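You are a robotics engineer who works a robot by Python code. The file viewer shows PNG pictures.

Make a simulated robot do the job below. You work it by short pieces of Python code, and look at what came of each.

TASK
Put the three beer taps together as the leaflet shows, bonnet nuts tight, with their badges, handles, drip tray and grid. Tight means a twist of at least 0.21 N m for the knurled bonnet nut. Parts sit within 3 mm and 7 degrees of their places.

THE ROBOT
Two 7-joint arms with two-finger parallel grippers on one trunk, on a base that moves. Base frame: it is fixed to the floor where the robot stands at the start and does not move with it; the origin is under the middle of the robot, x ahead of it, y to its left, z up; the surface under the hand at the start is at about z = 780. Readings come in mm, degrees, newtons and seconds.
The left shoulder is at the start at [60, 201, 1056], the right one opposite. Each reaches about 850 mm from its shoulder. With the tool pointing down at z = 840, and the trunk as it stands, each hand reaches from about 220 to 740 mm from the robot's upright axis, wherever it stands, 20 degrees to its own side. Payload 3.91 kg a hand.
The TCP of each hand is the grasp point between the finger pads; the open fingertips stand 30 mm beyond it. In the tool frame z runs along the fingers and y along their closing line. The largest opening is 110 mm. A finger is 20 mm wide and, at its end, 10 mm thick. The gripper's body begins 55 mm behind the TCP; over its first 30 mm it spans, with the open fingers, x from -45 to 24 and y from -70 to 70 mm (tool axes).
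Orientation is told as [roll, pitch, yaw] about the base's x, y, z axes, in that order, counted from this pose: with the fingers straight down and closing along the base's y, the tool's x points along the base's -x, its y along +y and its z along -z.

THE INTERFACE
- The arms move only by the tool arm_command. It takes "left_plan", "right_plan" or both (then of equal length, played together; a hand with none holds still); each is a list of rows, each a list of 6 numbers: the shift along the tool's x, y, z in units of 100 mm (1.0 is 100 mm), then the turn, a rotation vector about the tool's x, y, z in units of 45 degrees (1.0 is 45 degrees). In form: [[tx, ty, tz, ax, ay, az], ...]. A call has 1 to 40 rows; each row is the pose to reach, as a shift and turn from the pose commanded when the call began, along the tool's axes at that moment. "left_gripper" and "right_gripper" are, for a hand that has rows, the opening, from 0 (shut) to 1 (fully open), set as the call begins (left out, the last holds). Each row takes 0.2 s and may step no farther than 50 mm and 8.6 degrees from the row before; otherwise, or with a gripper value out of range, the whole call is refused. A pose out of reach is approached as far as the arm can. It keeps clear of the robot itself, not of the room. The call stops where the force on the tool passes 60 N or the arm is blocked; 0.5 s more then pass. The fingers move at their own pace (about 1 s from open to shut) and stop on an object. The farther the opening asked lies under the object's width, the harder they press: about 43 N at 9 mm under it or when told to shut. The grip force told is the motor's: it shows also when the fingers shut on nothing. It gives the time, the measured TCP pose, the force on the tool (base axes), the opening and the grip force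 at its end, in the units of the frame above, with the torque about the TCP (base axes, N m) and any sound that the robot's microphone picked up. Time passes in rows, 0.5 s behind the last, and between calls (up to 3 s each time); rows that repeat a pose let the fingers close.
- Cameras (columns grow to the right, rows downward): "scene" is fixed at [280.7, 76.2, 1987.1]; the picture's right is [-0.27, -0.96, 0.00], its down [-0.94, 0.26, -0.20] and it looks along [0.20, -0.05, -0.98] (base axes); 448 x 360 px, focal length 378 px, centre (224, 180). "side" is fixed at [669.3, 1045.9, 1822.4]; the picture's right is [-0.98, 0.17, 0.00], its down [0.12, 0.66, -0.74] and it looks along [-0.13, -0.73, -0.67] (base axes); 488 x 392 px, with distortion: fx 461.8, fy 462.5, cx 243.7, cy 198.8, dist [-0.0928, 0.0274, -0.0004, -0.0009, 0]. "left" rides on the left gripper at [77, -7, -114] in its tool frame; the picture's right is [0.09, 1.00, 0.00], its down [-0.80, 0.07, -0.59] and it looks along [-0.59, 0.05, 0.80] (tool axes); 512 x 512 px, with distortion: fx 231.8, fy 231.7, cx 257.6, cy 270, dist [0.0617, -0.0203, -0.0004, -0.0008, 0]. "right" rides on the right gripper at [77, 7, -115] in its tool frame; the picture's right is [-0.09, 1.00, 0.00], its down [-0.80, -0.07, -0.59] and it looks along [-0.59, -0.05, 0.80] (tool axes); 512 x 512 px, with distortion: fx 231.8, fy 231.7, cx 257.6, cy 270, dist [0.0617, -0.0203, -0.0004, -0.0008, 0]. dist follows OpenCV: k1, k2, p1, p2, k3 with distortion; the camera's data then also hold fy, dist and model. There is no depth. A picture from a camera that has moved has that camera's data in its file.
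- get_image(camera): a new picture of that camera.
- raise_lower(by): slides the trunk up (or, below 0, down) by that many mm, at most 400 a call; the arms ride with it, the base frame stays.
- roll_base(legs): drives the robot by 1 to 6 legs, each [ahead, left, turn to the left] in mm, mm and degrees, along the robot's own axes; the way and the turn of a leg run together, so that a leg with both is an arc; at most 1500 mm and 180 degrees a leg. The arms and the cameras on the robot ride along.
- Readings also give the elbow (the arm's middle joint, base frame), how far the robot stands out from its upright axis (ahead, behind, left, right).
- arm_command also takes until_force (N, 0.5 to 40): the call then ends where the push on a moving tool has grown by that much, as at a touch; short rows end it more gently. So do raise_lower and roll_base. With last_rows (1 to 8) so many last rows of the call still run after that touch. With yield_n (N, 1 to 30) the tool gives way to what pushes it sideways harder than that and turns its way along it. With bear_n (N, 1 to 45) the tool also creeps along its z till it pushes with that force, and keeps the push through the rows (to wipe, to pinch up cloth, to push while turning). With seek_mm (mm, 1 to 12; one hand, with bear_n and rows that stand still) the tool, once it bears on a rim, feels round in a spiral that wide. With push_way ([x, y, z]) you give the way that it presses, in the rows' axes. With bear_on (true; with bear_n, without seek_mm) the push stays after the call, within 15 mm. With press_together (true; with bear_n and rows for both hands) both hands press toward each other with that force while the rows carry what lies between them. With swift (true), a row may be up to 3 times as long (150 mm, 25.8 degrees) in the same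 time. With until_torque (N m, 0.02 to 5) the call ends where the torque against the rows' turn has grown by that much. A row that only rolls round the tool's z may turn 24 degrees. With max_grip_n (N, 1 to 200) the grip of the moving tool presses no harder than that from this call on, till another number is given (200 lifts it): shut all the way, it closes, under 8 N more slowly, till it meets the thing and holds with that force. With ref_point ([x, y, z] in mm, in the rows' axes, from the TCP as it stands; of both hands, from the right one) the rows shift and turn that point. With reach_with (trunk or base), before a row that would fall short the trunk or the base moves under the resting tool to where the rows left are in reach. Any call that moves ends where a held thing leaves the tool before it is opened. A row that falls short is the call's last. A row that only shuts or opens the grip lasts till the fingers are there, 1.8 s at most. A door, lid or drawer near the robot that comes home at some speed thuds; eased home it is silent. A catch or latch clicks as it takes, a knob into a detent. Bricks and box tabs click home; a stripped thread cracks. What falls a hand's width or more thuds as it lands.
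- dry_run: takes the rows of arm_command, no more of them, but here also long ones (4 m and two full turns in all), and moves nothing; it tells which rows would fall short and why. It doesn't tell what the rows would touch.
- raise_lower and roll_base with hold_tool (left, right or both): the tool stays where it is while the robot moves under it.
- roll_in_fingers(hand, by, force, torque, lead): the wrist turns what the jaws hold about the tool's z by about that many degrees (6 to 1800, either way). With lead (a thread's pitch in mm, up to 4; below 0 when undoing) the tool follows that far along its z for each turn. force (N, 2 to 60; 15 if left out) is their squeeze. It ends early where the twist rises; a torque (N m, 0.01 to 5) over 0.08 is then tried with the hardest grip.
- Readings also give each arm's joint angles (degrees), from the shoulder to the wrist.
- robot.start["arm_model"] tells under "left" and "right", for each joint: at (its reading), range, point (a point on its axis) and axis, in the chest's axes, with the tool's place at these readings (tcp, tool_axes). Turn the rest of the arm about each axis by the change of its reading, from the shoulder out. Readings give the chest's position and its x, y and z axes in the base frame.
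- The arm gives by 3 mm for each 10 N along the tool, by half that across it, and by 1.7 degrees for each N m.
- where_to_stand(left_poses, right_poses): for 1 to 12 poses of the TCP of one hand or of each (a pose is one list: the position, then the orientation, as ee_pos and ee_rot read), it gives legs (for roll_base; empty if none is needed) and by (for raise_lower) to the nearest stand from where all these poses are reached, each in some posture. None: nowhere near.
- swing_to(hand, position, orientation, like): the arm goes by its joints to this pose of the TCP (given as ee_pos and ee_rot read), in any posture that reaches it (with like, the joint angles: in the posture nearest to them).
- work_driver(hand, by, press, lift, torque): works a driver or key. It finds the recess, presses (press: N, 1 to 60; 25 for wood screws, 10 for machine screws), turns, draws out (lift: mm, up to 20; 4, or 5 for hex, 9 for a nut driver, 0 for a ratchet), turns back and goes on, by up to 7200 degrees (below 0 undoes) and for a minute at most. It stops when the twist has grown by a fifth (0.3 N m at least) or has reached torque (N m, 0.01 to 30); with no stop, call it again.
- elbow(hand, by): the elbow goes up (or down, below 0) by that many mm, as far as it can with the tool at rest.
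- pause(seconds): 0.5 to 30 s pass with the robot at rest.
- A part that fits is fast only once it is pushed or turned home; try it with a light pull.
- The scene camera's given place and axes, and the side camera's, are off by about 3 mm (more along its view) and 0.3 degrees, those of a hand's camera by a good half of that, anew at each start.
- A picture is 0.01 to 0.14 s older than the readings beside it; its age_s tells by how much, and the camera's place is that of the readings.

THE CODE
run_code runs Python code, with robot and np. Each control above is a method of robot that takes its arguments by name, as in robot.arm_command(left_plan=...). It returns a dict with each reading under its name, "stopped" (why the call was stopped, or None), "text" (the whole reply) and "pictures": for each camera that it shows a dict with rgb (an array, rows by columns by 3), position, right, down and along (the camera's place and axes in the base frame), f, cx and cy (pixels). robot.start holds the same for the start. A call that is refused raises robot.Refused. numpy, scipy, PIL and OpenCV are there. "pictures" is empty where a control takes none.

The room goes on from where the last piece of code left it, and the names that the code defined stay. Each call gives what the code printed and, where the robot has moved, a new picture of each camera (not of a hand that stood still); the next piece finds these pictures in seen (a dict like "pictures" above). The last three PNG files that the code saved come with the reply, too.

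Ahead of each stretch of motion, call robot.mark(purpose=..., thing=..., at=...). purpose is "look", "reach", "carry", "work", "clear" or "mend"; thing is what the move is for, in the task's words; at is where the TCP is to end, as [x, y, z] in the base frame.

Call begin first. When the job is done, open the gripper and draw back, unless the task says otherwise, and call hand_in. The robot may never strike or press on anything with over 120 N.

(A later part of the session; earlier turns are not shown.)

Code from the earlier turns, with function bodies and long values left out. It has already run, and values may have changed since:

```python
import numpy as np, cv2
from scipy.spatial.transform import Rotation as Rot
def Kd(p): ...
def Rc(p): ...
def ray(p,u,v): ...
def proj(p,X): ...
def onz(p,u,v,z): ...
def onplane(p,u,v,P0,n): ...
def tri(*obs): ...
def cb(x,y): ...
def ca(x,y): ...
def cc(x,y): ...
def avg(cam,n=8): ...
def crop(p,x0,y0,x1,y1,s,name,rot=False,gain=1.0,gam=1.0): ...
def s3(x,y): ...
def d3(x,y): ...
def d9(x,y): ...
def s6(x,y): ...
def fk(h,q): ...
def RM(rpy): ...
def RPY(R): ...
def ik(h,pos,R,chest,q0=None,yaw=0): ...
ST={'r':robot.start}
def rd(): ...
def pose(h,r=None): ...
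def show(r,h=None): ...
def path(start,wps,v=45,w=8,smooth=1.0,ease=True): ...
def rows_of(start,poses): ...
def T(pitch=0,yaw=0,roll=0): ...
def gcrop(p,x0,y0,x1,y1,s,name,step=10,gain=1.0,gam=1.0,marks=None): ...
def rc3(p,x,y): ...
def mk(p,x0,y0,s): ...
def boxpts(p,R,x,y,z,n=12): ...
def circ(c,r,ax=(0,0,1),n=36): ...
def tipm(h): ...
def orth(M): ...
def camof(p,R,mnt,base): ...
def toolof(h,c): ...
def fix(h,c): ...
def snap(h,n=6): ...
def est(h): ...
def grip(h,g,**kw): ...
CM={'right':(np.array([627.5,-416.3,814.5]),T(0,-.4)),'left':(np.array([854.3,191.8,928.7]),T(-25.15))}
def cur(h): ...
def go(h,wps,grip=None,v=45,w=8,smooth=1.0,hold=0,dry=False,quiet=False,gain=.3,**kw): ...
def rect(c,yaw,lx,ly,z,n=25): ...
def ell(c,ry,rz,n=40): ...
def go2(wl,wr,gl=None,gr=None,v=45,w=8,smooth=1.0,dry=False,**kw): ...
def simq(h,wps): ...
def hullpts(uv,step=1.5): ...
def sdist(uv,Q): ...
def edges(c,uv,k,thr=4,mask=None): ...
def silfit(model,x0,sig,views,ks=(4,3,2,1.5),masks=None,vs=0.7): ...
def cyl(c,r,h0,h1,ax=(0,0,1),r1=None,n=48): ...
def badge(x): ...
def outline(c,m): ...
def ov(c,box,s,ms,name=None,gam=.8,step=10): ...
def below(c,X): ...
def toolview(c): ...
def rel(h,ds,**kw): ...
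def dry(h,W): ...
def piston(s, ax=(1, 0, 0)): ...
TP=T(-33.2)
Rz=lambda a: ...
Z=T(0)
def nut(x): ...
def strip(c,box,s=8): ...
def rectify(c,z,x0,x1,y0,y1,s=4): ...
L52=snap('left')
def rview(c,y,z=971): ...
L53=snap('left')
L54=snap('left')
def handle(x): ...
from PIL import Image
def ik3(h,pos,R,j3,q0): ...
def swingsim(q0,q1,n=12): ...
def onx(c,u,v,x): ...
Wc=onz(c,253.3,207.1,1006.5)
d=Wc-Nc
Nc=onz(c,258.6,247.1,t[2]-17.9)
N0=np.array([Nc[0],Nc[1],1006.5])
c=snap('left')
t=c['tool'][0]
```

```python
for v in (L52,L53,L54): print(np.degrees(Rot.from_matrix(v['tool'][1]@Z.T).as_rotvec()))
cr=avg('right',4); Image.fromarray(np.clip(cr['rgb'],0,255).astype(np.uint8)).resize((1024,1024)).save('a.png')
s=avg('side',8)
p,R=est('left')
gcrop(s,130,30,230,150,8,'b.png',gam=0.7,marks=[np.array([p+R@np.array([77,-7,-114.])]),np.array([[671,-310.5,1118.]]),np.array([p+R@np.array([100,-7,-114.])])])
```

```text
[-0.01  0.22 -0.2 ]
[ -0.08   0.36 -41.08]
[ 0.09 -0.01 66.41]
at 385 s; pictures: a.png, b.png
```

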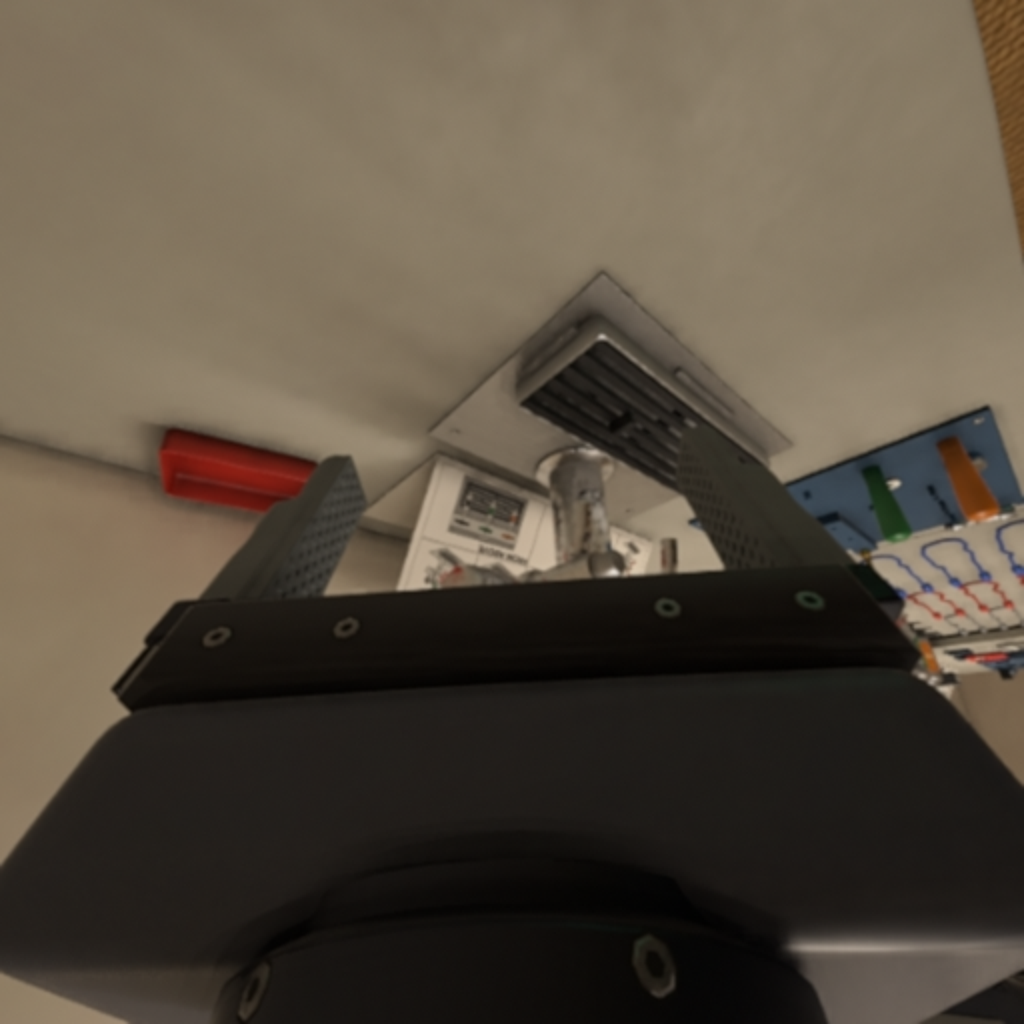

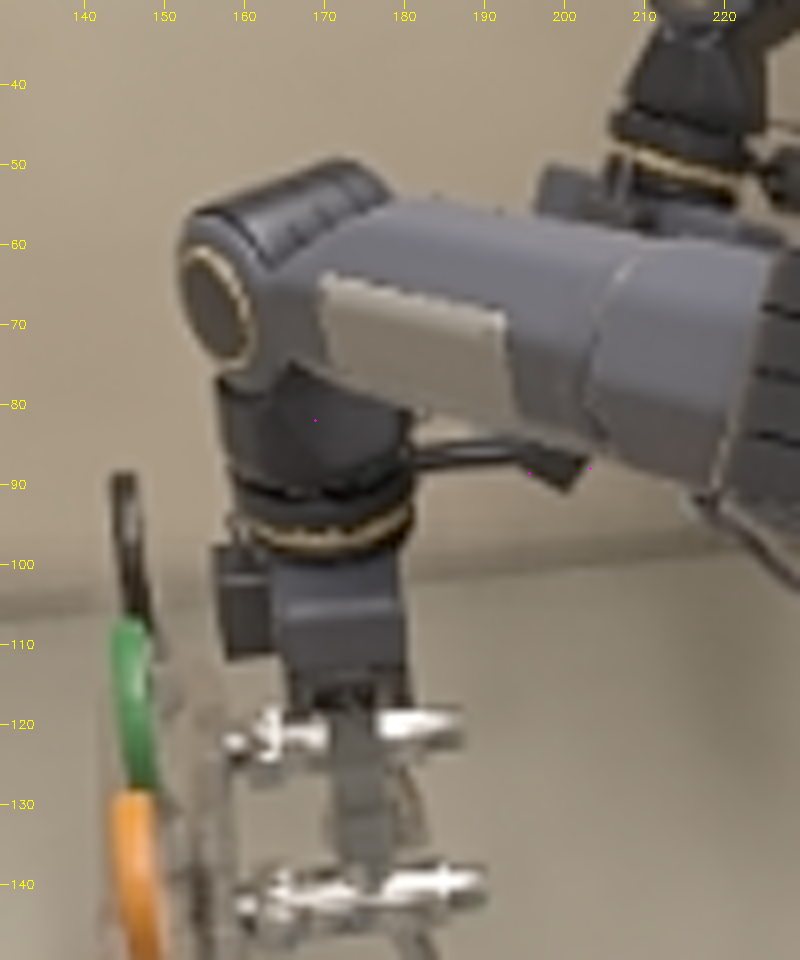

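```python
robot.mark(purpose='work',thing='bonnet nut of the middle tap',at=[671,-190.6,1027])
r=robot.roll_in_fingers(hand='left',by=1800,force=15,torque=0.3,lead=1.5); ST['r']=r; show(r,'left'); print(r['text'][-700:])
c=snap('left'); print(c['tool'][0]); gcrop(c,200,170,320,300,7,'a.png',gam=.9,step=10)
```

```text
left pos [671.0, -189.7, 1028.8] rot [-0.5, -0.2, -30.5] F [0.2, 0.4, 0.8] T [0.04, 0.02, 0.02] open 49.4 grip 0.0
  t 445.5 stopped None ['fingers rolled: 930.0', 'strokes: 6']
0.6, 61.4, 58.7, 83.1, 114.7, -83.4, -151.3]
left_elbow: [509.4, 80.4, 1270.3]
right_ee_pos: [540.5, -480.4, 1018.8]
right_ee_rot: [0.0, -30.0, 45.3]
right_contact_force: [-0.1, -0.1, 0.8]
right_mean force: [-0.14, 0.04, -0.08]
right_wrist_torque: [-0.02, 0.01, -0.01]
right_opening: 109.7
right_grasp_force: 0.1
right_joint angles: [44.7, 10.4, 25.9, 129.3, 11.2, 22.7, -78.4]
right_elbow: [268.5, -588.1, 1433.3]
trunk travel left (down, up): [-580.0, 10.0]
robot x, y, heading: [158.3, -231.0, 0.6]
stands out: [562.0, 287.0, 383.0, 427.0]
chest position: [162.4, -231.5, 1135.5]
chest axes: [[1.0, 0.0063, -0.0019], [-0.0063, 1.0, 0.0005], [0.0019, -0.0005, 1.0]]
fingers rolled: 930.0
strokes: 6
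[ 670.72 -190.69 1029.26]
at 446 s; pictures: scene, left, side, a.png
```

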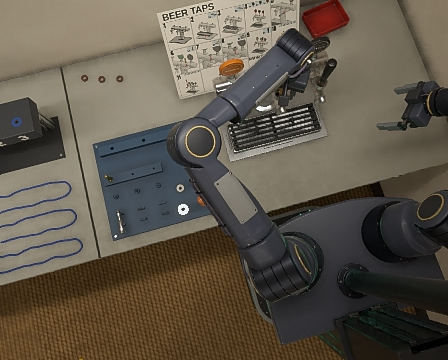

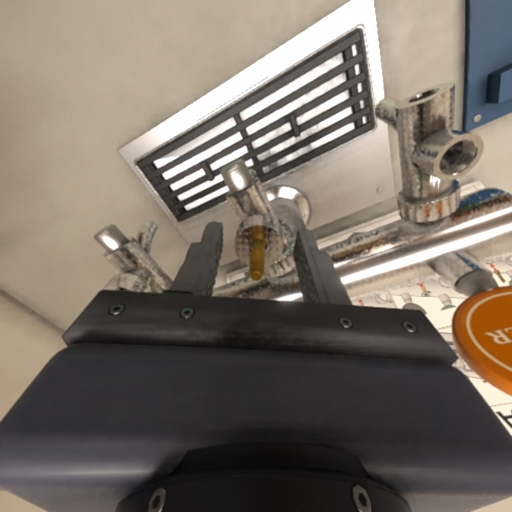

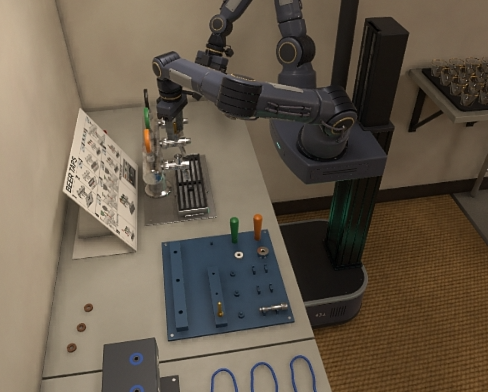

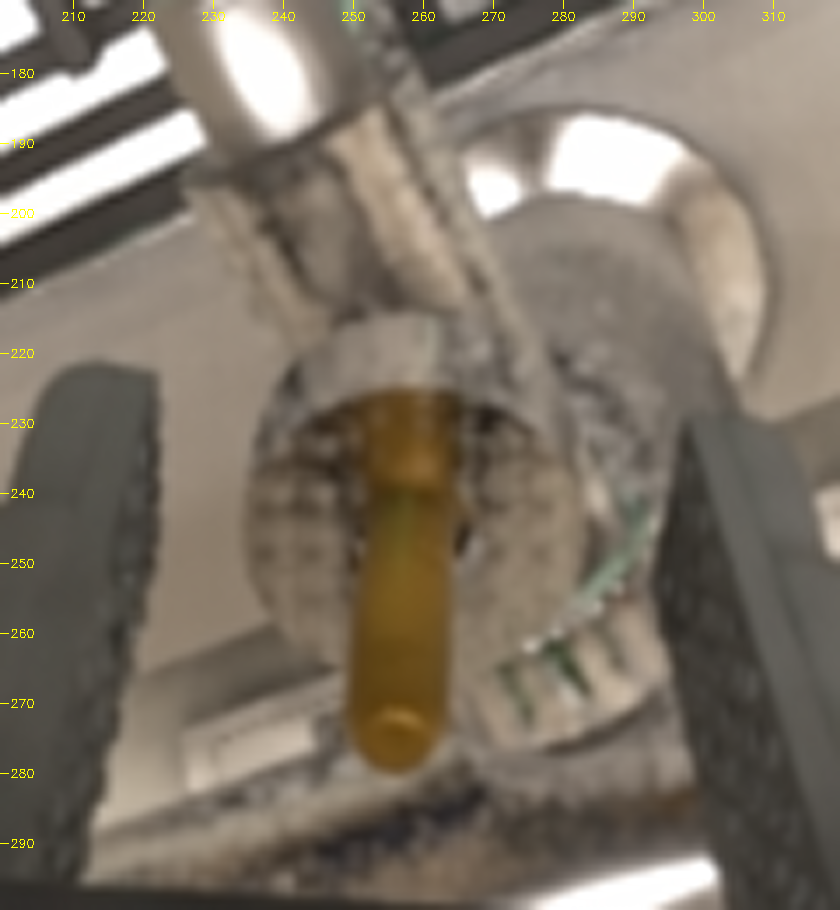

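```python
r=robot.roll_in_fingers(hand='left',by=1200,force=15,torque=0.3,lead=1.5); ST['r']=r; show(r,'left'); print(r['text'][:300])
c=snap('left'); N2t=c; print(c['tool'][0]); gcrop(c,200,170,320,300,7,'a.png',gam=.9,step=10); gcrop(L54,200,170,320,300,7,'b.png',gam=.9,step=10)
```

```text
left pos [670.4, -190.2, 1030.6] rot [-0.1, 0.2, 3.3] F [0.9, 0.1, 0.5] T [-0.01, -0.05, 0.0] open 49.4 grip 0.1
  t 482.4 stopped the twist at the wrist rose to the torque asked for ['fingers rolled: 326.0', 'strokes: 4', 'stopped: the twist at the wrist rose to the torque asked for']
time_s: 482.4
left_ee_pos: [670.4, -190.2, 1030.6]
left_ee_rot: [-0.1, 0.2, 3.3]
left_contact_force: [0.9, 0.1, 0.5]
left_mean force: [-0.06, 0.29, -0.25]
left_wrist_torque: [-0.01, -0.05, 0.0]
left_opening: 49.4
left_grasp_force: 0.1
left_joint angles: [8.5, 59.3, 54.5, 82.6, 117.8, -81.3, -118.7]

[ 672.65 -190.34 1030.08]
at 482 s; pictures: scene, left, side, a.png, b.png
```

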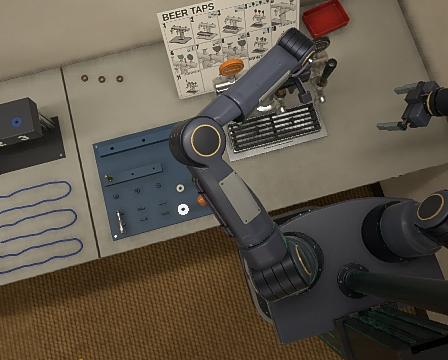

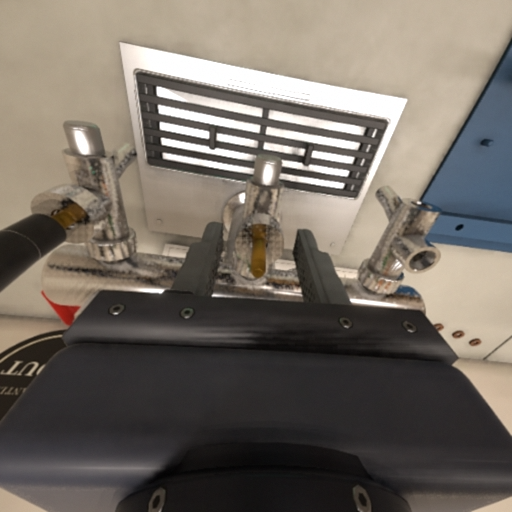

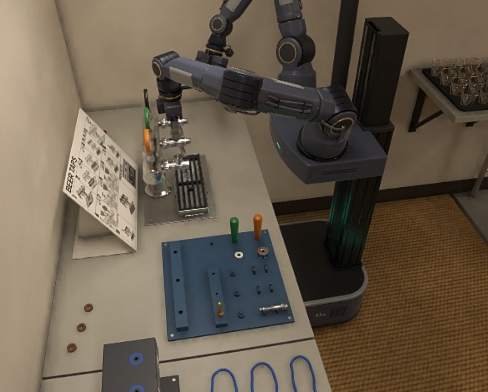

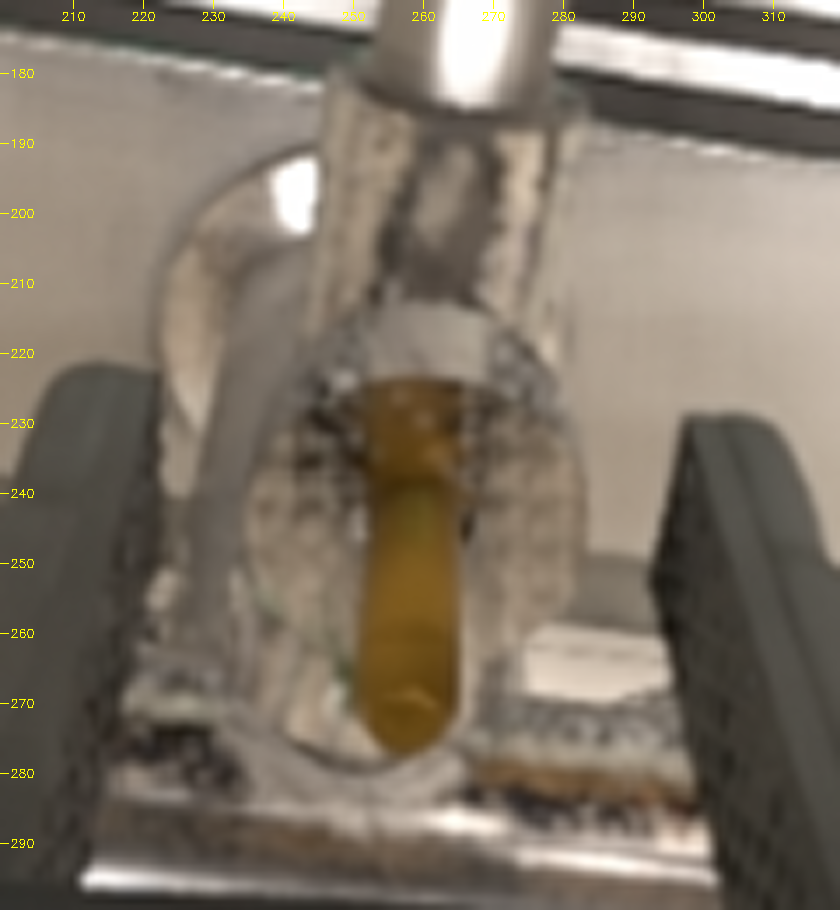

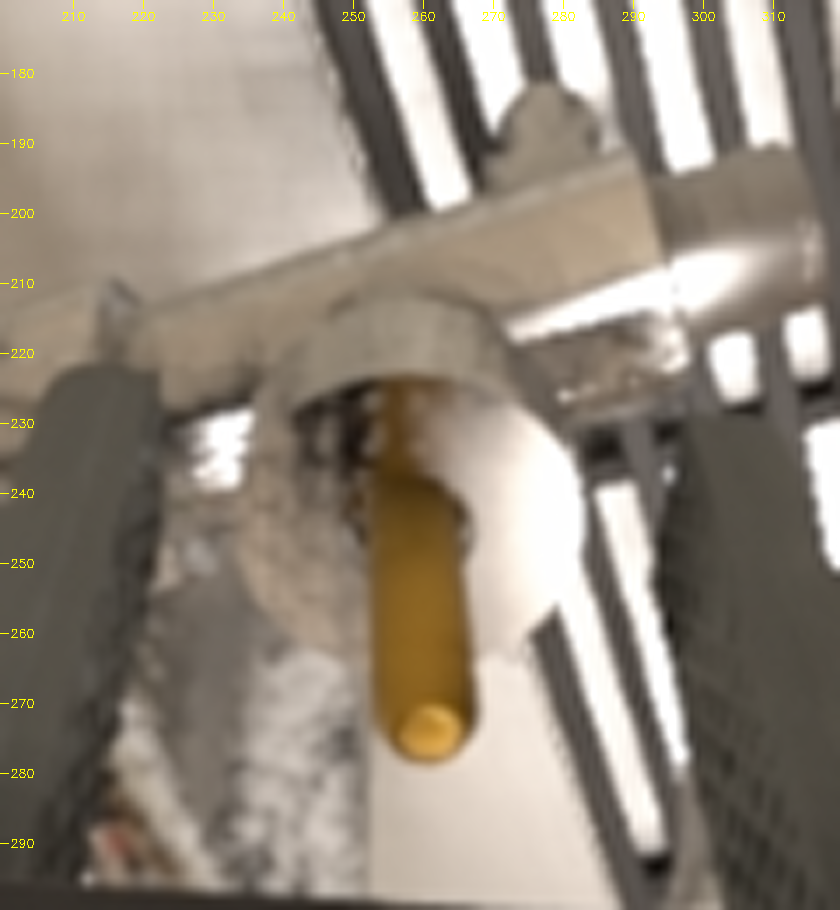

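```python
CM['left']=est('left'); p0,R0=CM['left']
Y8=T(0,8)
W=[(p0+[0,0,58],R0,25),(np.array([625,-70,1085.]),T(0,5)),(np.array([550,75,985.]),Y8),(np.array([532.3,99.7,945.]),Y8,30),(np.array([532.3,99.7,922.]),Y8,20)]
r=dry('left',[w[:2] for w in W]+[((532,99.7,860),Y8),((532,99.7,910),Y8),((570,50,1040),Y8),((640,-70,1140),Z),((669,-190,1160),Z)])
if 'every row' in r['text']:
    robot.mark(purpose='reach',thing='green handle',at=[531.8,99.7,862])
    r=go('left',W,grip=0.40); print(r['left_joint angles'])
    c=snap('left'); print(c['tool'][0]); gcrop(c,220,160,300,260,10,'a.png',gam=.9,step=5)
    x,off,res=silfit(handle,[531.8,99.7,788,882,9,12.5,0,0],[3,3,.5,.5,.3,.3,.5,.5],[c]); print(x,off,res,x[:2]+off[0,:2]-c['tool'][0][:2])
```

```text
every row is in reach
left pos [531.1, 100.6, 921.1] rot [0.1, 0.0, 7.7] F [0.2, 0.6, -0.1] T [-0.01, 0.02, -0.02] open 44.2 grip 0.1
  t 485.7 stopped None ["left joints allow a turn about the tool's z of: [40.0, -350.0]"]
  est-cmd [-1.17  1.05 -0.5 ] [ 0.06 -0.03 -0.26]
[64.2, 42.8, 55.4, 117.7, 107.6, -56.7, -136.9]
[531.15 100.9  921.9 ]
[531.23 100.52 787.88 882.19   8.99  12.44   0.66   0.42] [[-0.03  0.04  0.1 ]] 0.2651721517117096 [ 0.04 -0.34]
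at 486 s; pictures: scene, left, side, a.png
```

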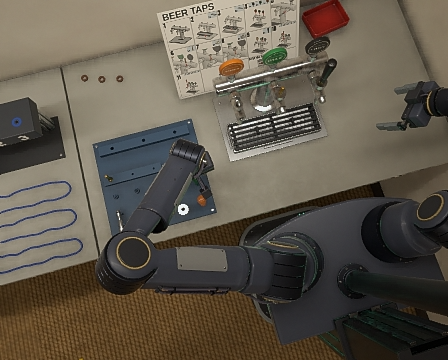

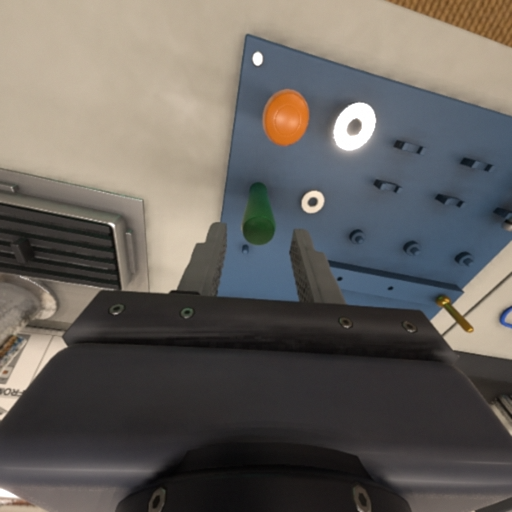

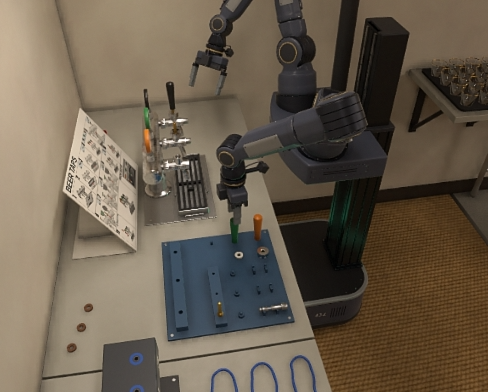

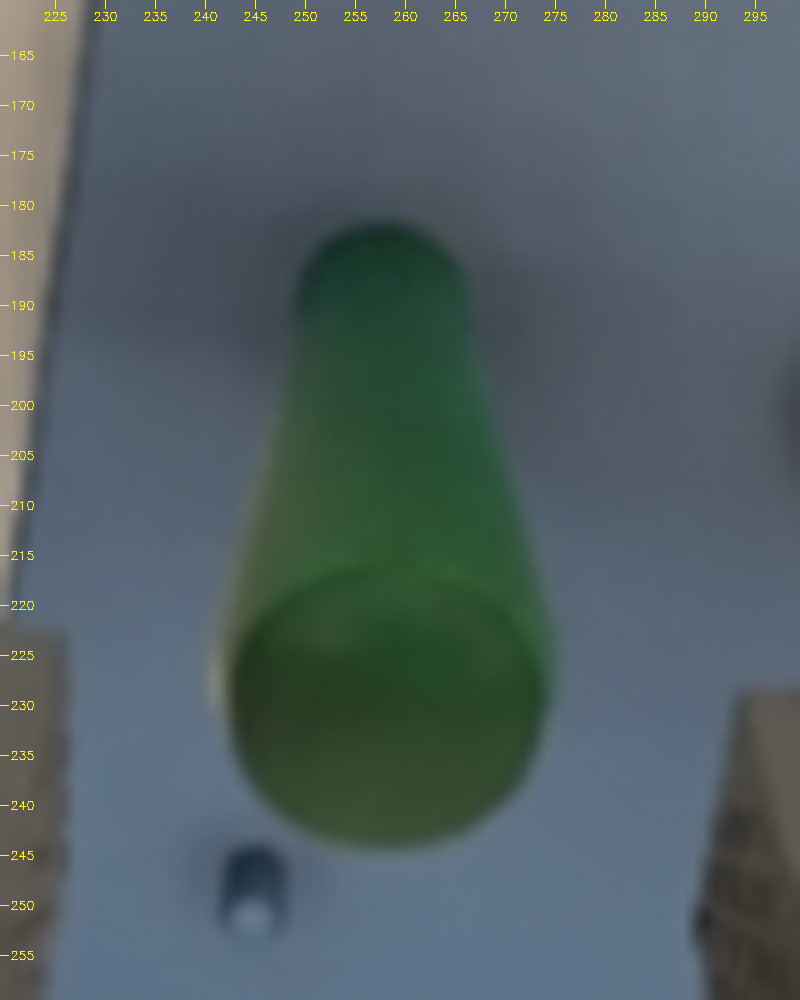

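```python
r=rel('left',[(0.2,-0.1,-59.5,22)],until_force=8)
c=snap('left'); print(c['tool'][0]); tv=toolview(c)
gcrop(c,210,180,310,310,7,'a.png',gam=0.8)
x,off,res=silfit(handle,[0,0,-74,20,9,12.5,0,0],[3,3,1,1,.3,.3,1,1],[tv]); print(x,off,res)
```

```text
left pos [531.9, 100.9, 861.9] rot [0.2, 0.0, 7.7] F [0.1, -0.6, -1.1] T [-0.03, 0.0, 0.01] open 44.2 grip 0.0
  t 489.0 stopped None ["left joints allow a turn about the tool's z of: [40.0, -350.0]"]
  est-cmd [0.98 0.25 0.46] [0.07 0.04 0.  ]
[532.7  100.91 863.01]
[ -2.03  -0.49 -74.28  20.63   8.39  13.03   0.24   0.08] [[-0.08 -0.03  0.1 ]] 0.44392654024089495
at 489 s; pictures: scene, left, side, a.png
```

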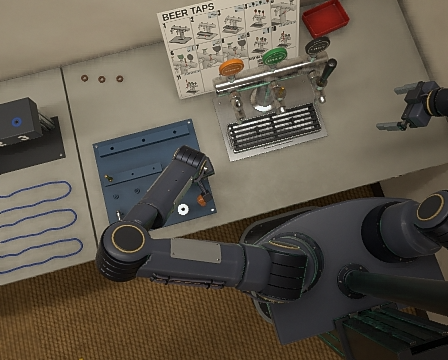

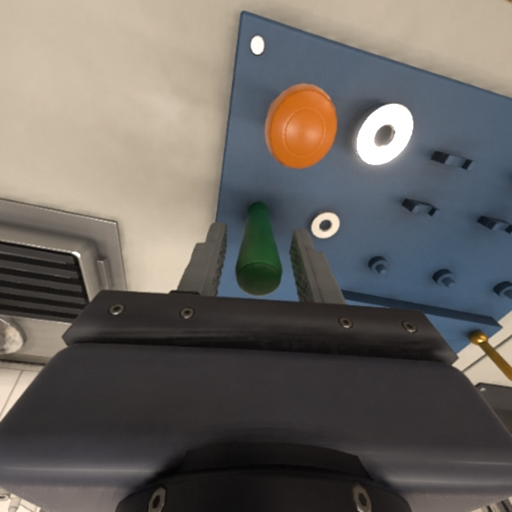

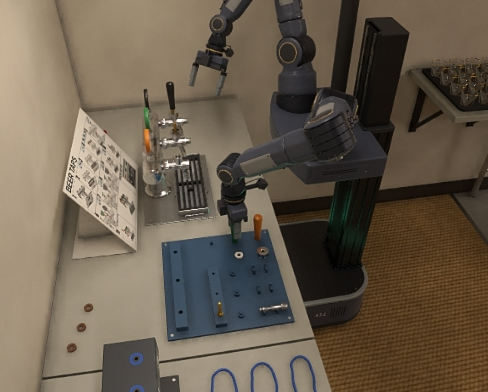

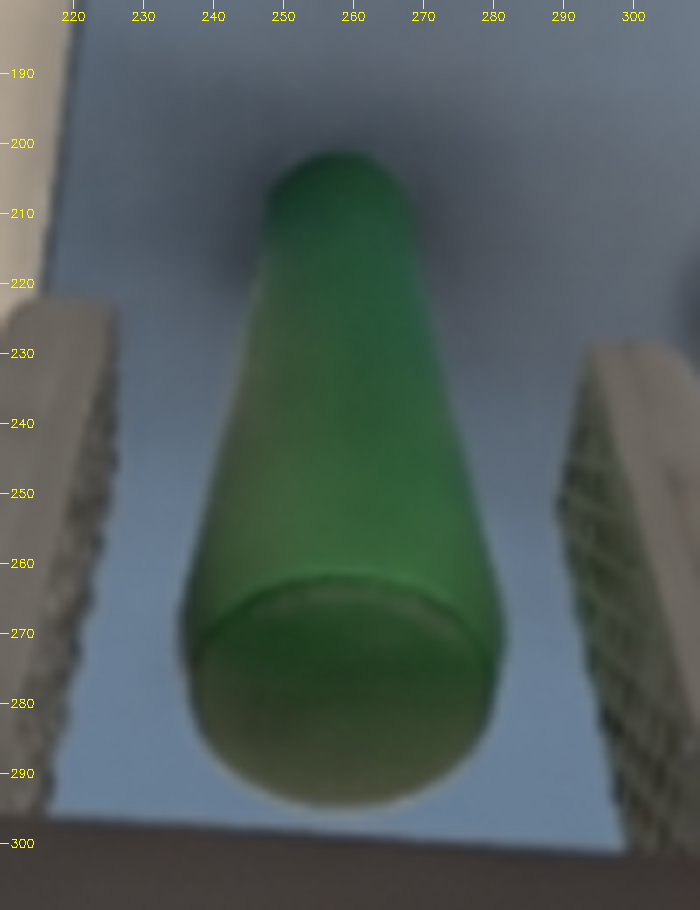

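```python
r=grip('left',0.0,max_grip_n=45)
c=snap('left'); H_green=c; tv=toolview(c)
x,off,res=silfit(handle,[-2,0,-74.5,20.5,8.5,13,0,0],[3,3,.5,.5,.3,.3,1,1],[tv]); print(x,off,res)
CM['left']=est('left'); p0,R0=CM['left']
W=[(p0+[0,0,12],R0,12),(p0+[0,0,45],R0,25),(np.array([570,50,1040.]),T(0,6)),(np.array([640,-70,1140.]),T(0,2)),(np.array([668,-165,1158.]),Z),(np.array([673.5,-190.6,1148.]),Z,20)]
if 23<r['left_opening']<27:
    robot.mark(purpose='carry',thing='green handle',at=[673,-190.6,1097])
    r=go('left',W); print(r['left_joint angles'])
    c=snap('left'); print(c['tool'][0]); gcrop(c,230,165,290,235,14,'a.png',gam=0.8,step=5)
```

```text
left pos [531.2, 100.2, 863.1] rot [0.1, 0.1, 7.8] F [-0.9, 0.1, 0.5] T [0.01, 0.01, 0.02] open 24.4 grip 43.0
  t 490.7 stopped None ["left joints allow a turn about the tool's z of: [40.0, -350.0]"]
[ -1.44  -0.07 -74.55  20.61   8.35  13.1    0.36   0.55] [[ 0.03 -0.    0.12]] 0.27170593322856007
left pos [674.3, -187.5, 1147.6] rot [-0.1, 0.1, 0.3] F [1.0, -0.7, 0.0] T [-0.01, -0.02, -0.01] open 24.4 grip 43.2
  t 494.7 stopped None ["left joints allow a turn about the tool's z of: [50.0, -320.0]"]
  est-cmd [1.58 2.9  0.54] [-0.08  0.05  0.31]
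[3.7, 51.8, 59.0, 71.7, 124.6, -94.9, -127.2]
[ 675.85 -187.89 1149.49]
at 495 s; pictures: scene, left, side, a.png
```

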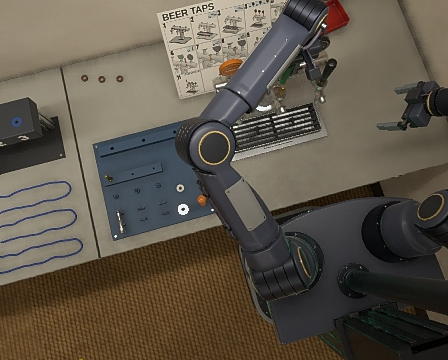

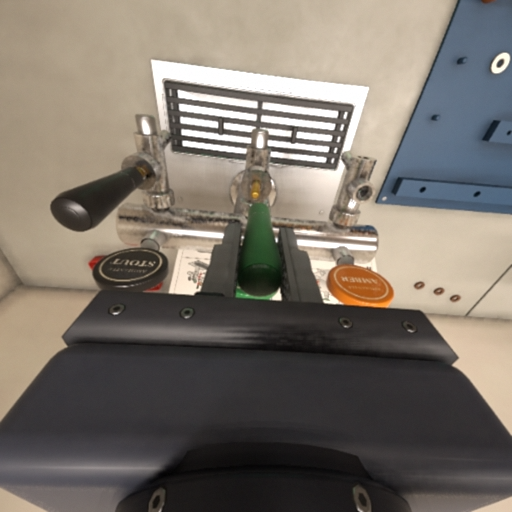

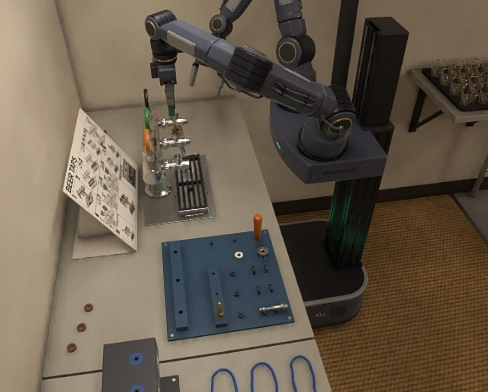

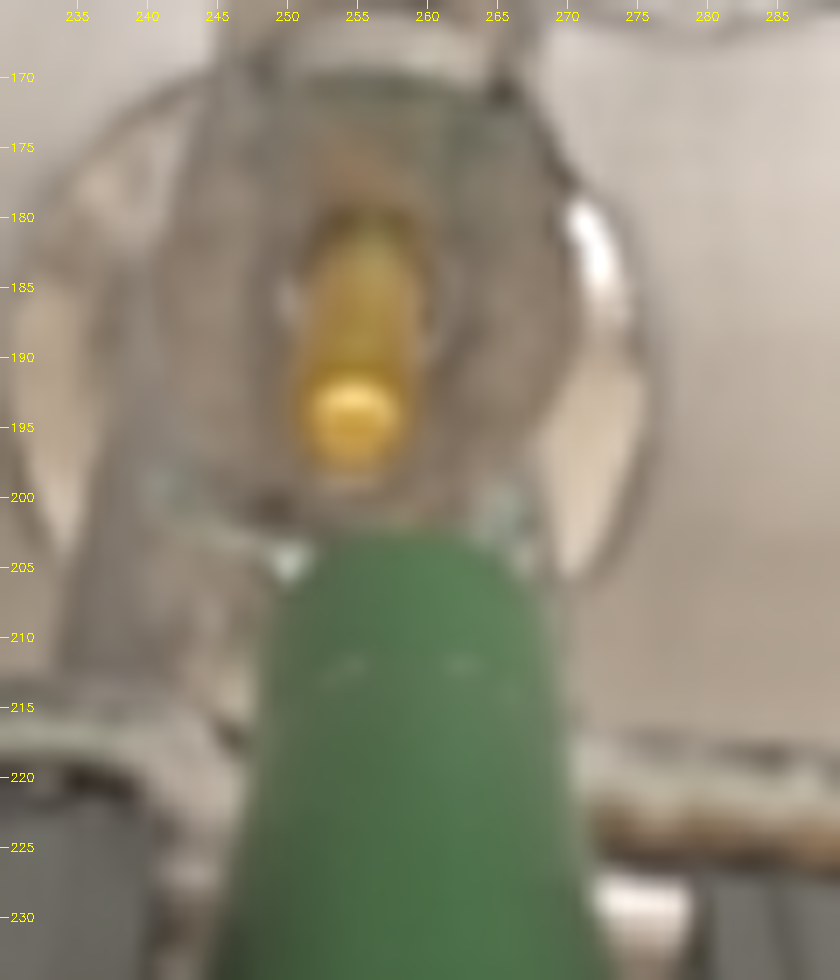

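```python
tv=toolview(c); z0=1148.5
Lv=onz(tv,254.7,194.3,1040-z0); Nt=onz(tv,255.3,185.5,1009.3-z0); Hb=np.array([-1.1,0.2,0]); print(Lv,Nt); d=Lv-Hb; print(d)
r=rel('left',[(0.75*d[0],0.75*d[1],-8,8),(0.75*d[0],0.75*d[1],-15,8)],until_force=5)
c=snap('left'); print(c['tool'][0]); tv=toolview(c); z0=(c['tool'][0][2]+r['left_ee_pos'][2])/2
gcrop(tv,230,170,290,240,14,'a.png',gam=0.8,step=5,marks=[circ([-1.1,0.2,1009.3-z0],16.5),circ([-1.1,0.2,1040-z0],4)])
```

```text
[  -4.44   -3.76 -108.5 ] [  -3.57   -3.31 -139.2 ]
[  -3.34   -3.96 -108.5 ]
left pos [672.4, -192.0, 1132.9] rot [-0.1, 0.1, 0.3] F [0.5, 0.5, -0.7] T [0.01, 0.02, 0.0] open 24.4 grip 42.7
  t 495.8 stopped None ["left joints allow a turn about the tool's z of: [50.0, -320.0]"]
  est-cmd [-0.37 -1.31 -0.43] [-0.01  0.06 -0.  ]
[ 672.   -191.95 1133.32]
at 496 s; pictures: scene, left, side, a.png
```

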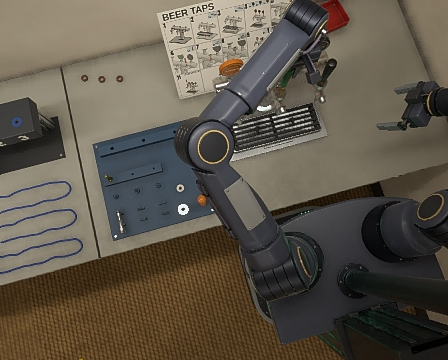

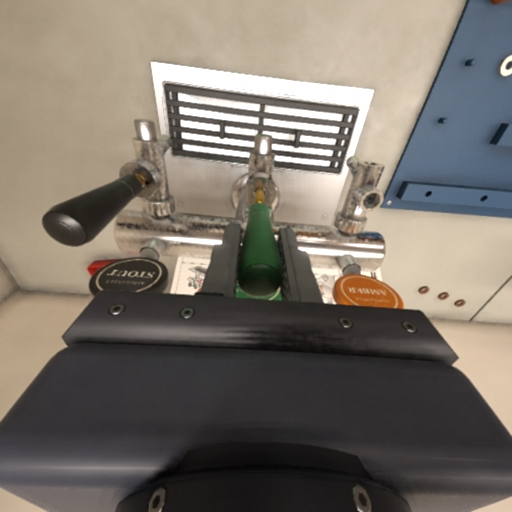

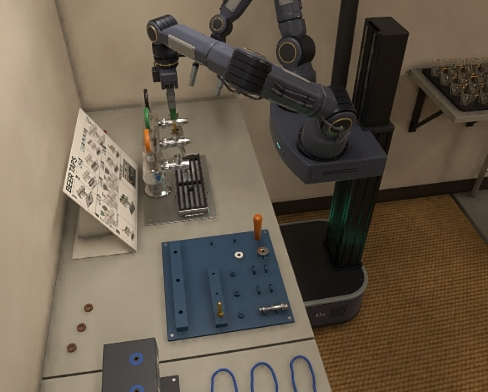

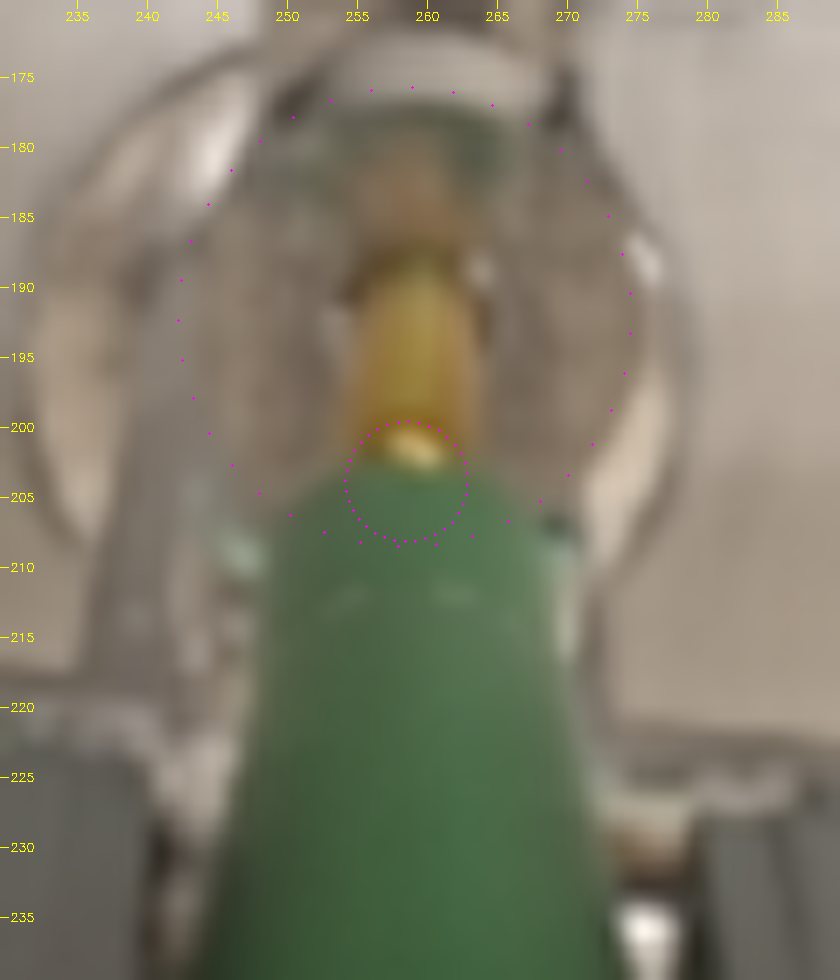

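```python
r=rel('left',[(0.1,0.2,-13,7),(0.1,0.2,-48,4)],until_force=6)
c=snap('left'); print(c['tool'][0]); tv=toolview(c); z0=c['tool'][0][2]
gcrop(tv,220,170,300,300,8,'a.png',gam=0.8,step=5,marks=[circ([-1.1,0.2,1009.3-z0],16.5)])
```

```text
left pos [672.0, -190.5, 1097.8] rot [0.3, 0.2, 0.3] F [-0.3, 1.8, 0.4] T [0.12, 0.02, -0.02] open 24.4 grip 42.8
  t 498.5 stopped stopped in row 10 (left hand): the force on the tool changed by as much as was asked; the commanded pose now lies on the row's line, as far along as the tool got ["left joints allow a turn about the tool's z of: [50.0, -320.0]", 'heard: snap', "stopped in row 10 (left hand): the force on the tool changed by as much as was asked; the commanded pose now lies on the row's line, as far along as the tool got"]
  est-cmd [ 0.5   0.72 13.44] [ 0.36  0.   -0.  ]
[ 673.6  -191.6  1099.29]
at 498 s; pictures: scene, left, side, a.png
```

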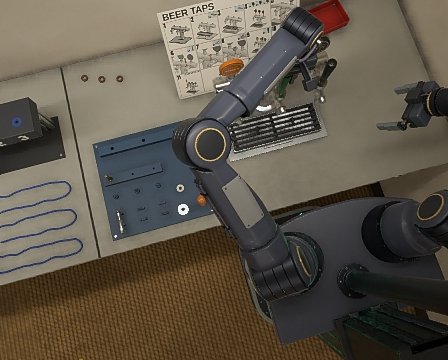

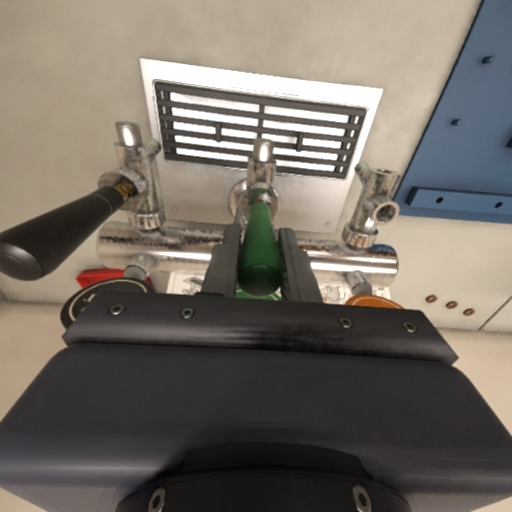

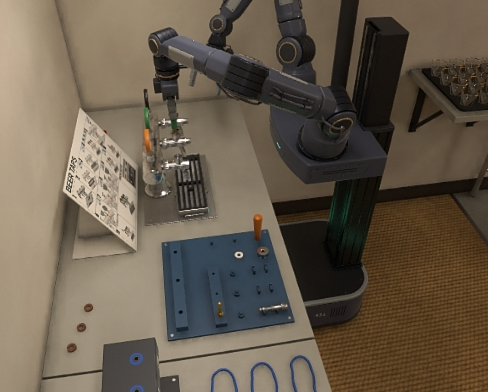

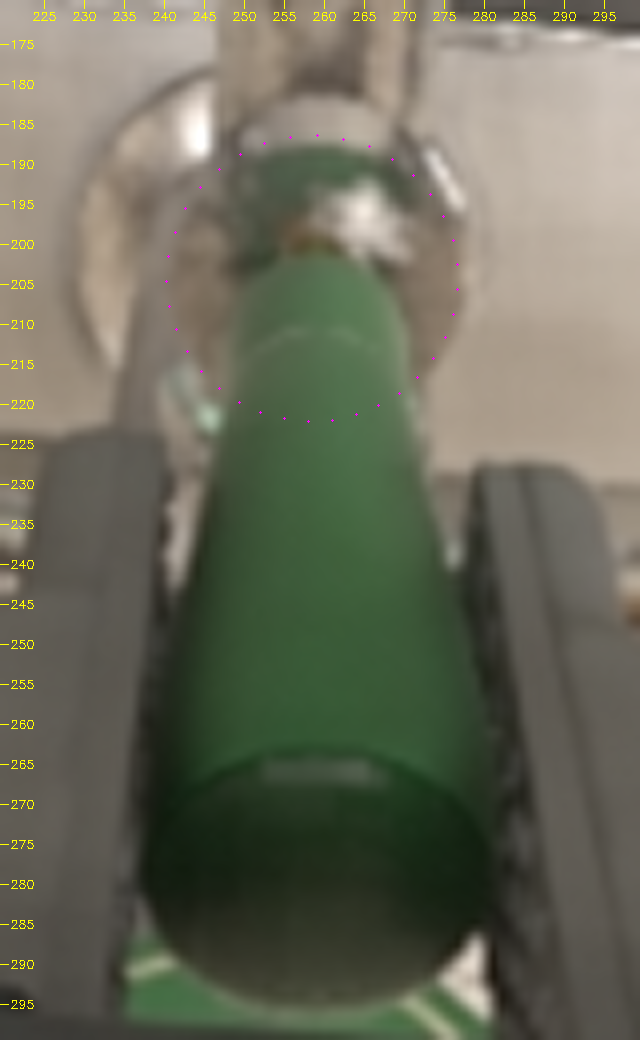

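```python
print(rd()['left_joint angles'])
up=((672,-191,1162),Z)
end=[((426,365.7,865),TP),((426,365.7,820),TP)]
c1=[((610,-140,1150),T(-12)),((530,-60,1000),TP),((518,100,952),TP),((470,280,925),TP)]
c2=[((610,-140,1150),T(-12)),((520,-60,1000),T(-50)),((500,100,950),T(-55)),((460,280,925),T(-50))]
c3=[((610,-140,1150),T(-12)),((500,-60,980),T(-45)),((440,100,935),T(-45)),((430,280,900),T(-45))]
c4=[((610,-100,1150),T(-8)),((560,100,1000),T(-20,20)),((480,280,925),T(-33,10))]
for cc in (c1,c2,c3,c4):
    r=dry('left',[up]+cc+end)
```

```text
[5.7, 54.7, 57.2, 77.2, 122.2, -88.9, -124.5]
every row is in reach
left hand would fall short: row 3, 4, 5, 6 (row 3: joint 4 at its end (1 is at the shoulder); short by 10.0 mm and 2.0 degrees; another posture of the arm reaches the last pose; with reach_with the robot looks for a place from which the rows are in reach)
left hand would fall short: row 3, 4, 5, 6 (row 3: joint 4 at its end (1 is at the shoulder); short by 19.0 mm and 3.0 degrees; another posture of the arm reaches the last pose; with reach_with the robot looks for a place from which the rows are in reach)
every row is in reach
at 498 s; pictures: scene, side
```

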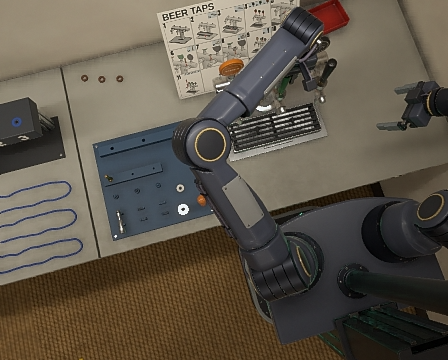

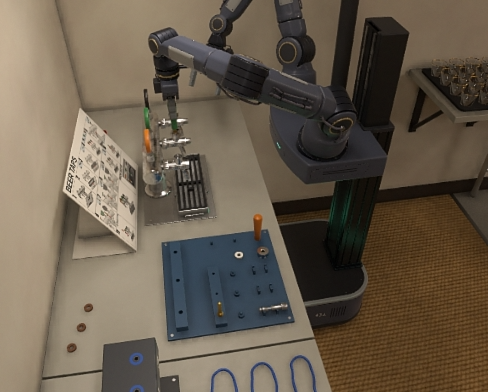

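```python
CM['left']=est('left'); p0=CM['left'][0]
W4=[(p0+[0,0,62],Z,30),(np.array([615,-100,1150.]),T(-8,5)),(np.array([560,100,1000.]),T(-20,20)),(np.array([480,280,925.]),T(-33,10)),(np.array([430,358,880.]),TP),(np.array([426,365.7,856.]),TP,20)]
r=go('left',W4,dry=True)
W1=[(p0+[0,0,62],Z,30),(np.array([610,-140,1150.]),T(-12)),(np.array([530,-60,1000.]),TP),(np.array([518,100,952.]),TP),(np.array([470,280,925.]),TP),(np.array([430,358,880.]),TP),(np.array([426,365.7,856.]),TP,20)]
r=go('left',W1,dry=True)
tail3=[((426,365.7,820),TP),((426,365.7,850),TP),((480,260,935),TP),((518,100,952),TP),((541,-70,987),TP),((614,-70,987),TP),((589,-70,1012),TP),((590,130,975),T(-10,15)),((612,365,895),T(0,35)),((612,365,860),T(0,35))]
for W in (W4,W1): r=dry('left',[w[:2] for w in W]+tail3)
```

```text
20 every row is in reach
21 every row is in reach
every row is in reach
every row is in reach
at 498 s; pictures: scene, side
```

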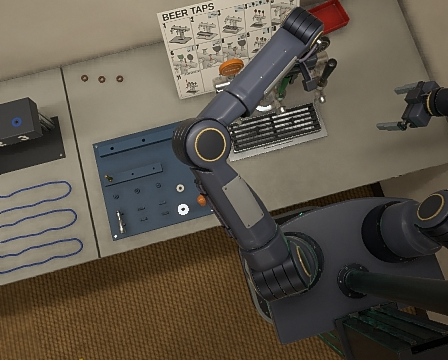

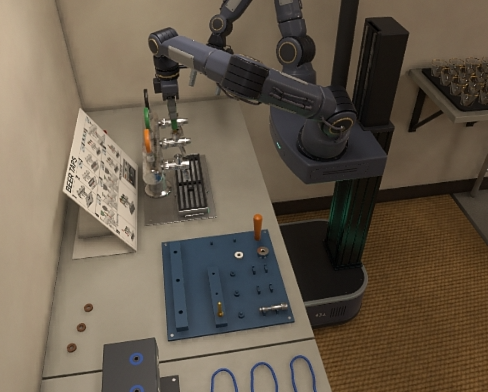

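```python
robot.mark(purpose='clear',thing='green handle',at=[672,-191,1164])
r=grip('left',0.34)
c=snap('left'); gcrop(c,220,170,300,300,7,'b.png',gam=0.8,step=5)
CM['left']=est('left'); p0=CM['left'][0]
W1[0]=(p0+[0,0,66],Z,30); W1[1]=(np.array([610,-140,1155.]),T(-12))
robot.mark(purpose='reach',thing='piston of the left tap',at=[426,365.7,820.5])
r=go('left',W1); print(r['left_joint angles'])
c=snap('left'); print(c['tool'][0]); gcrop(c,220,170,300,290,8,'a.png',gam=0.8)
```

```text
left pos [672.1, -193.3, 1097.2] rot [0.4, 0.2, 0.3] F [0.8, -0.4, -0.3] T [-0.06, -0.03, 0.0] open 37.4 grip 0.1
  t 499.2 stopped None ["left joints allow a turn about the tool's z of: [50.0, -320.0]"]
left pos [426.3, 367.0, 854.7] rot [-0.3, -33.5, 0.2] F [0.3, 0.7, 0.6] T [0.01, -0.02, 0.02] open 37.4 grip 0.0
  t 503.9 stopped None ["left joints allow a turn about the tool's z of: [140.0, -310.0]"]
  est-cmd [ 1.09  1.58 -1.92] [-0.31 -0.23  0.02]
[101.7, 44.1, 35.1, 99.1, 19.2, 18.9, -103.4]
[427.87 367.55 853.45]
at 504 s; pictures: scene, left, side, b.png, a.png
```

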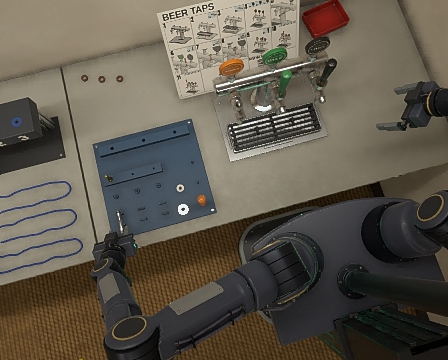

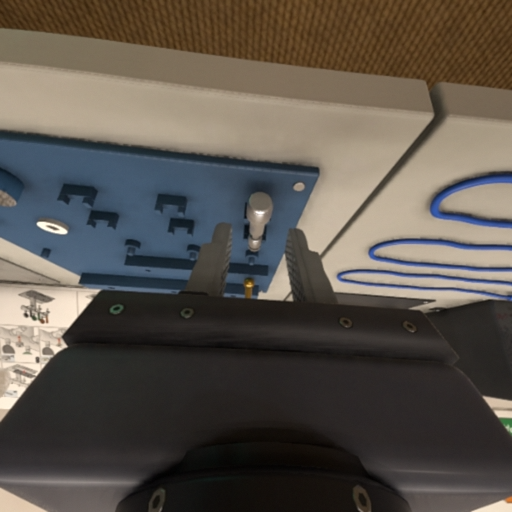

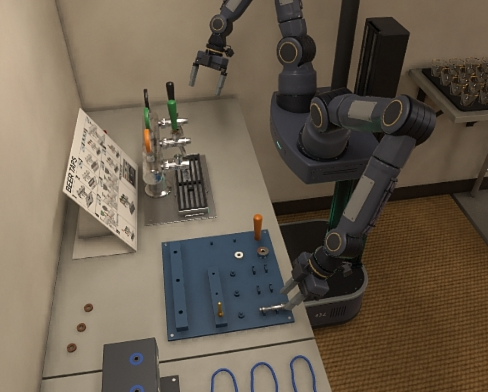

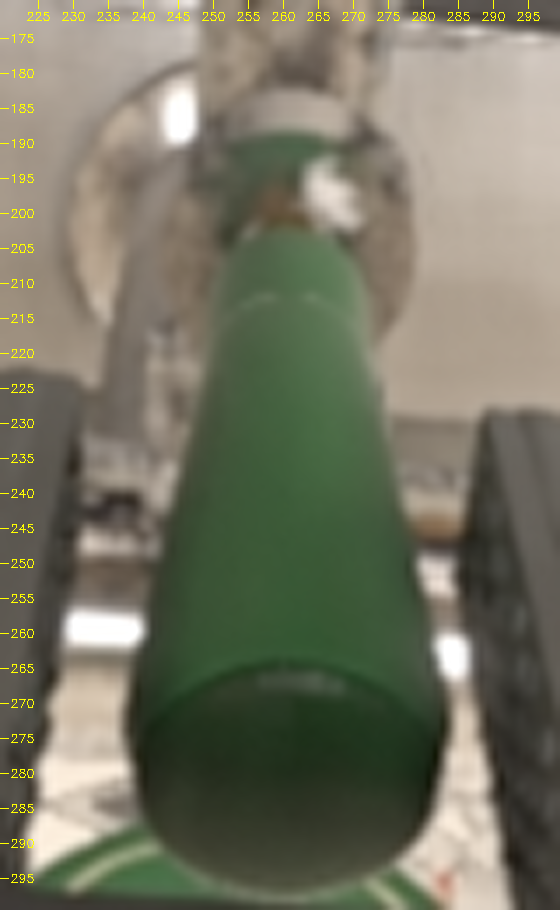

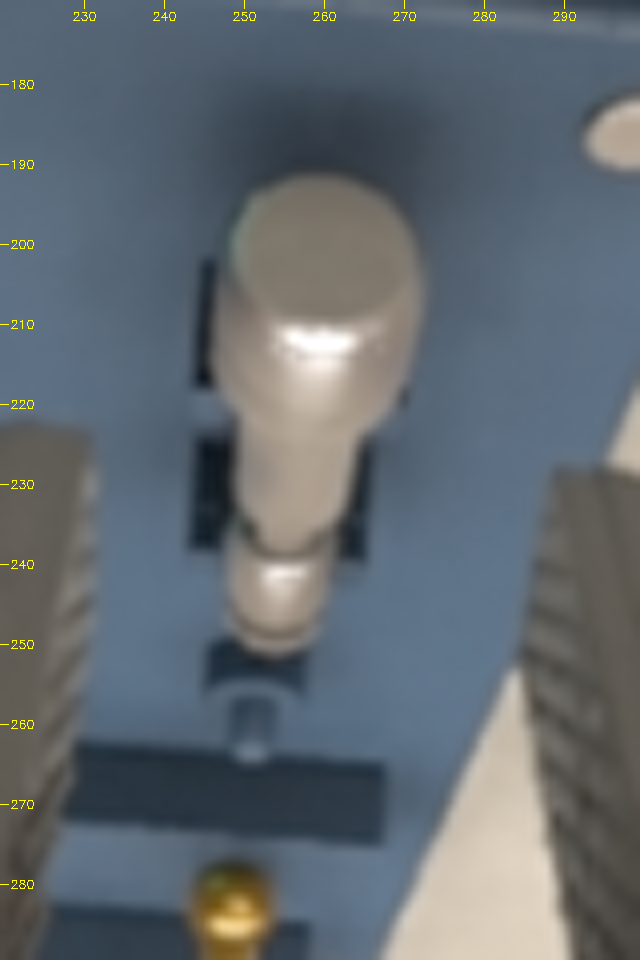

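```python
t=c['tool'][0]; d=onz(c,260.2,200.7,803.5+(t[2]-854.1))-t; print(d)
x,off,res=silfit(piston,[451.5,t[1],803.5],[3,3,.3],[c]); print(x,off,res,'rel',x+off[0]-t)
dx=np.clip(0.7*(d[0]-10.5),-4,2); print(dx)
r=rel('left',[(dx,0.6*d[1],-20,14),(dx,0.6*d[1],-33.3,7)],until_force=5)
c=snap('left'); print(c['tool'][0]); print(r['left_joint angles'])
gcrop(c,220,200,300,320,8,'b.png',gam=0.8)
```

```text
[  8.45  -0.93 -50.6 ]
[454.46 366.48 803.43] [[ 0.09 -0.05 -0.66]] 0.4476525658419632 rel [ 26.68  -1.12 -50.69]
-1.437082203987768
left pos [426.1, 364.1, 818.5] rot [-0.4, -33.4, 0.2] F [-0.1, 0.2, -0.6] T [-0.03, 0.03, -0.02] open 37.4 grip 0.1
  t 506.3 stopped None ["left joints allow a turn about the tool's z of: [130.0, -320.0]"]
  est-cmd [ 0.71 -2.08 -1.86] [-0.   -0.03 -0.04]
[426.63 365.18 819.32]
[101.4, 50.0, 34.9, 97.2, 17.8, 15.8, -105.3]
at 506 s; pictures: scene, left, side, b.png
```

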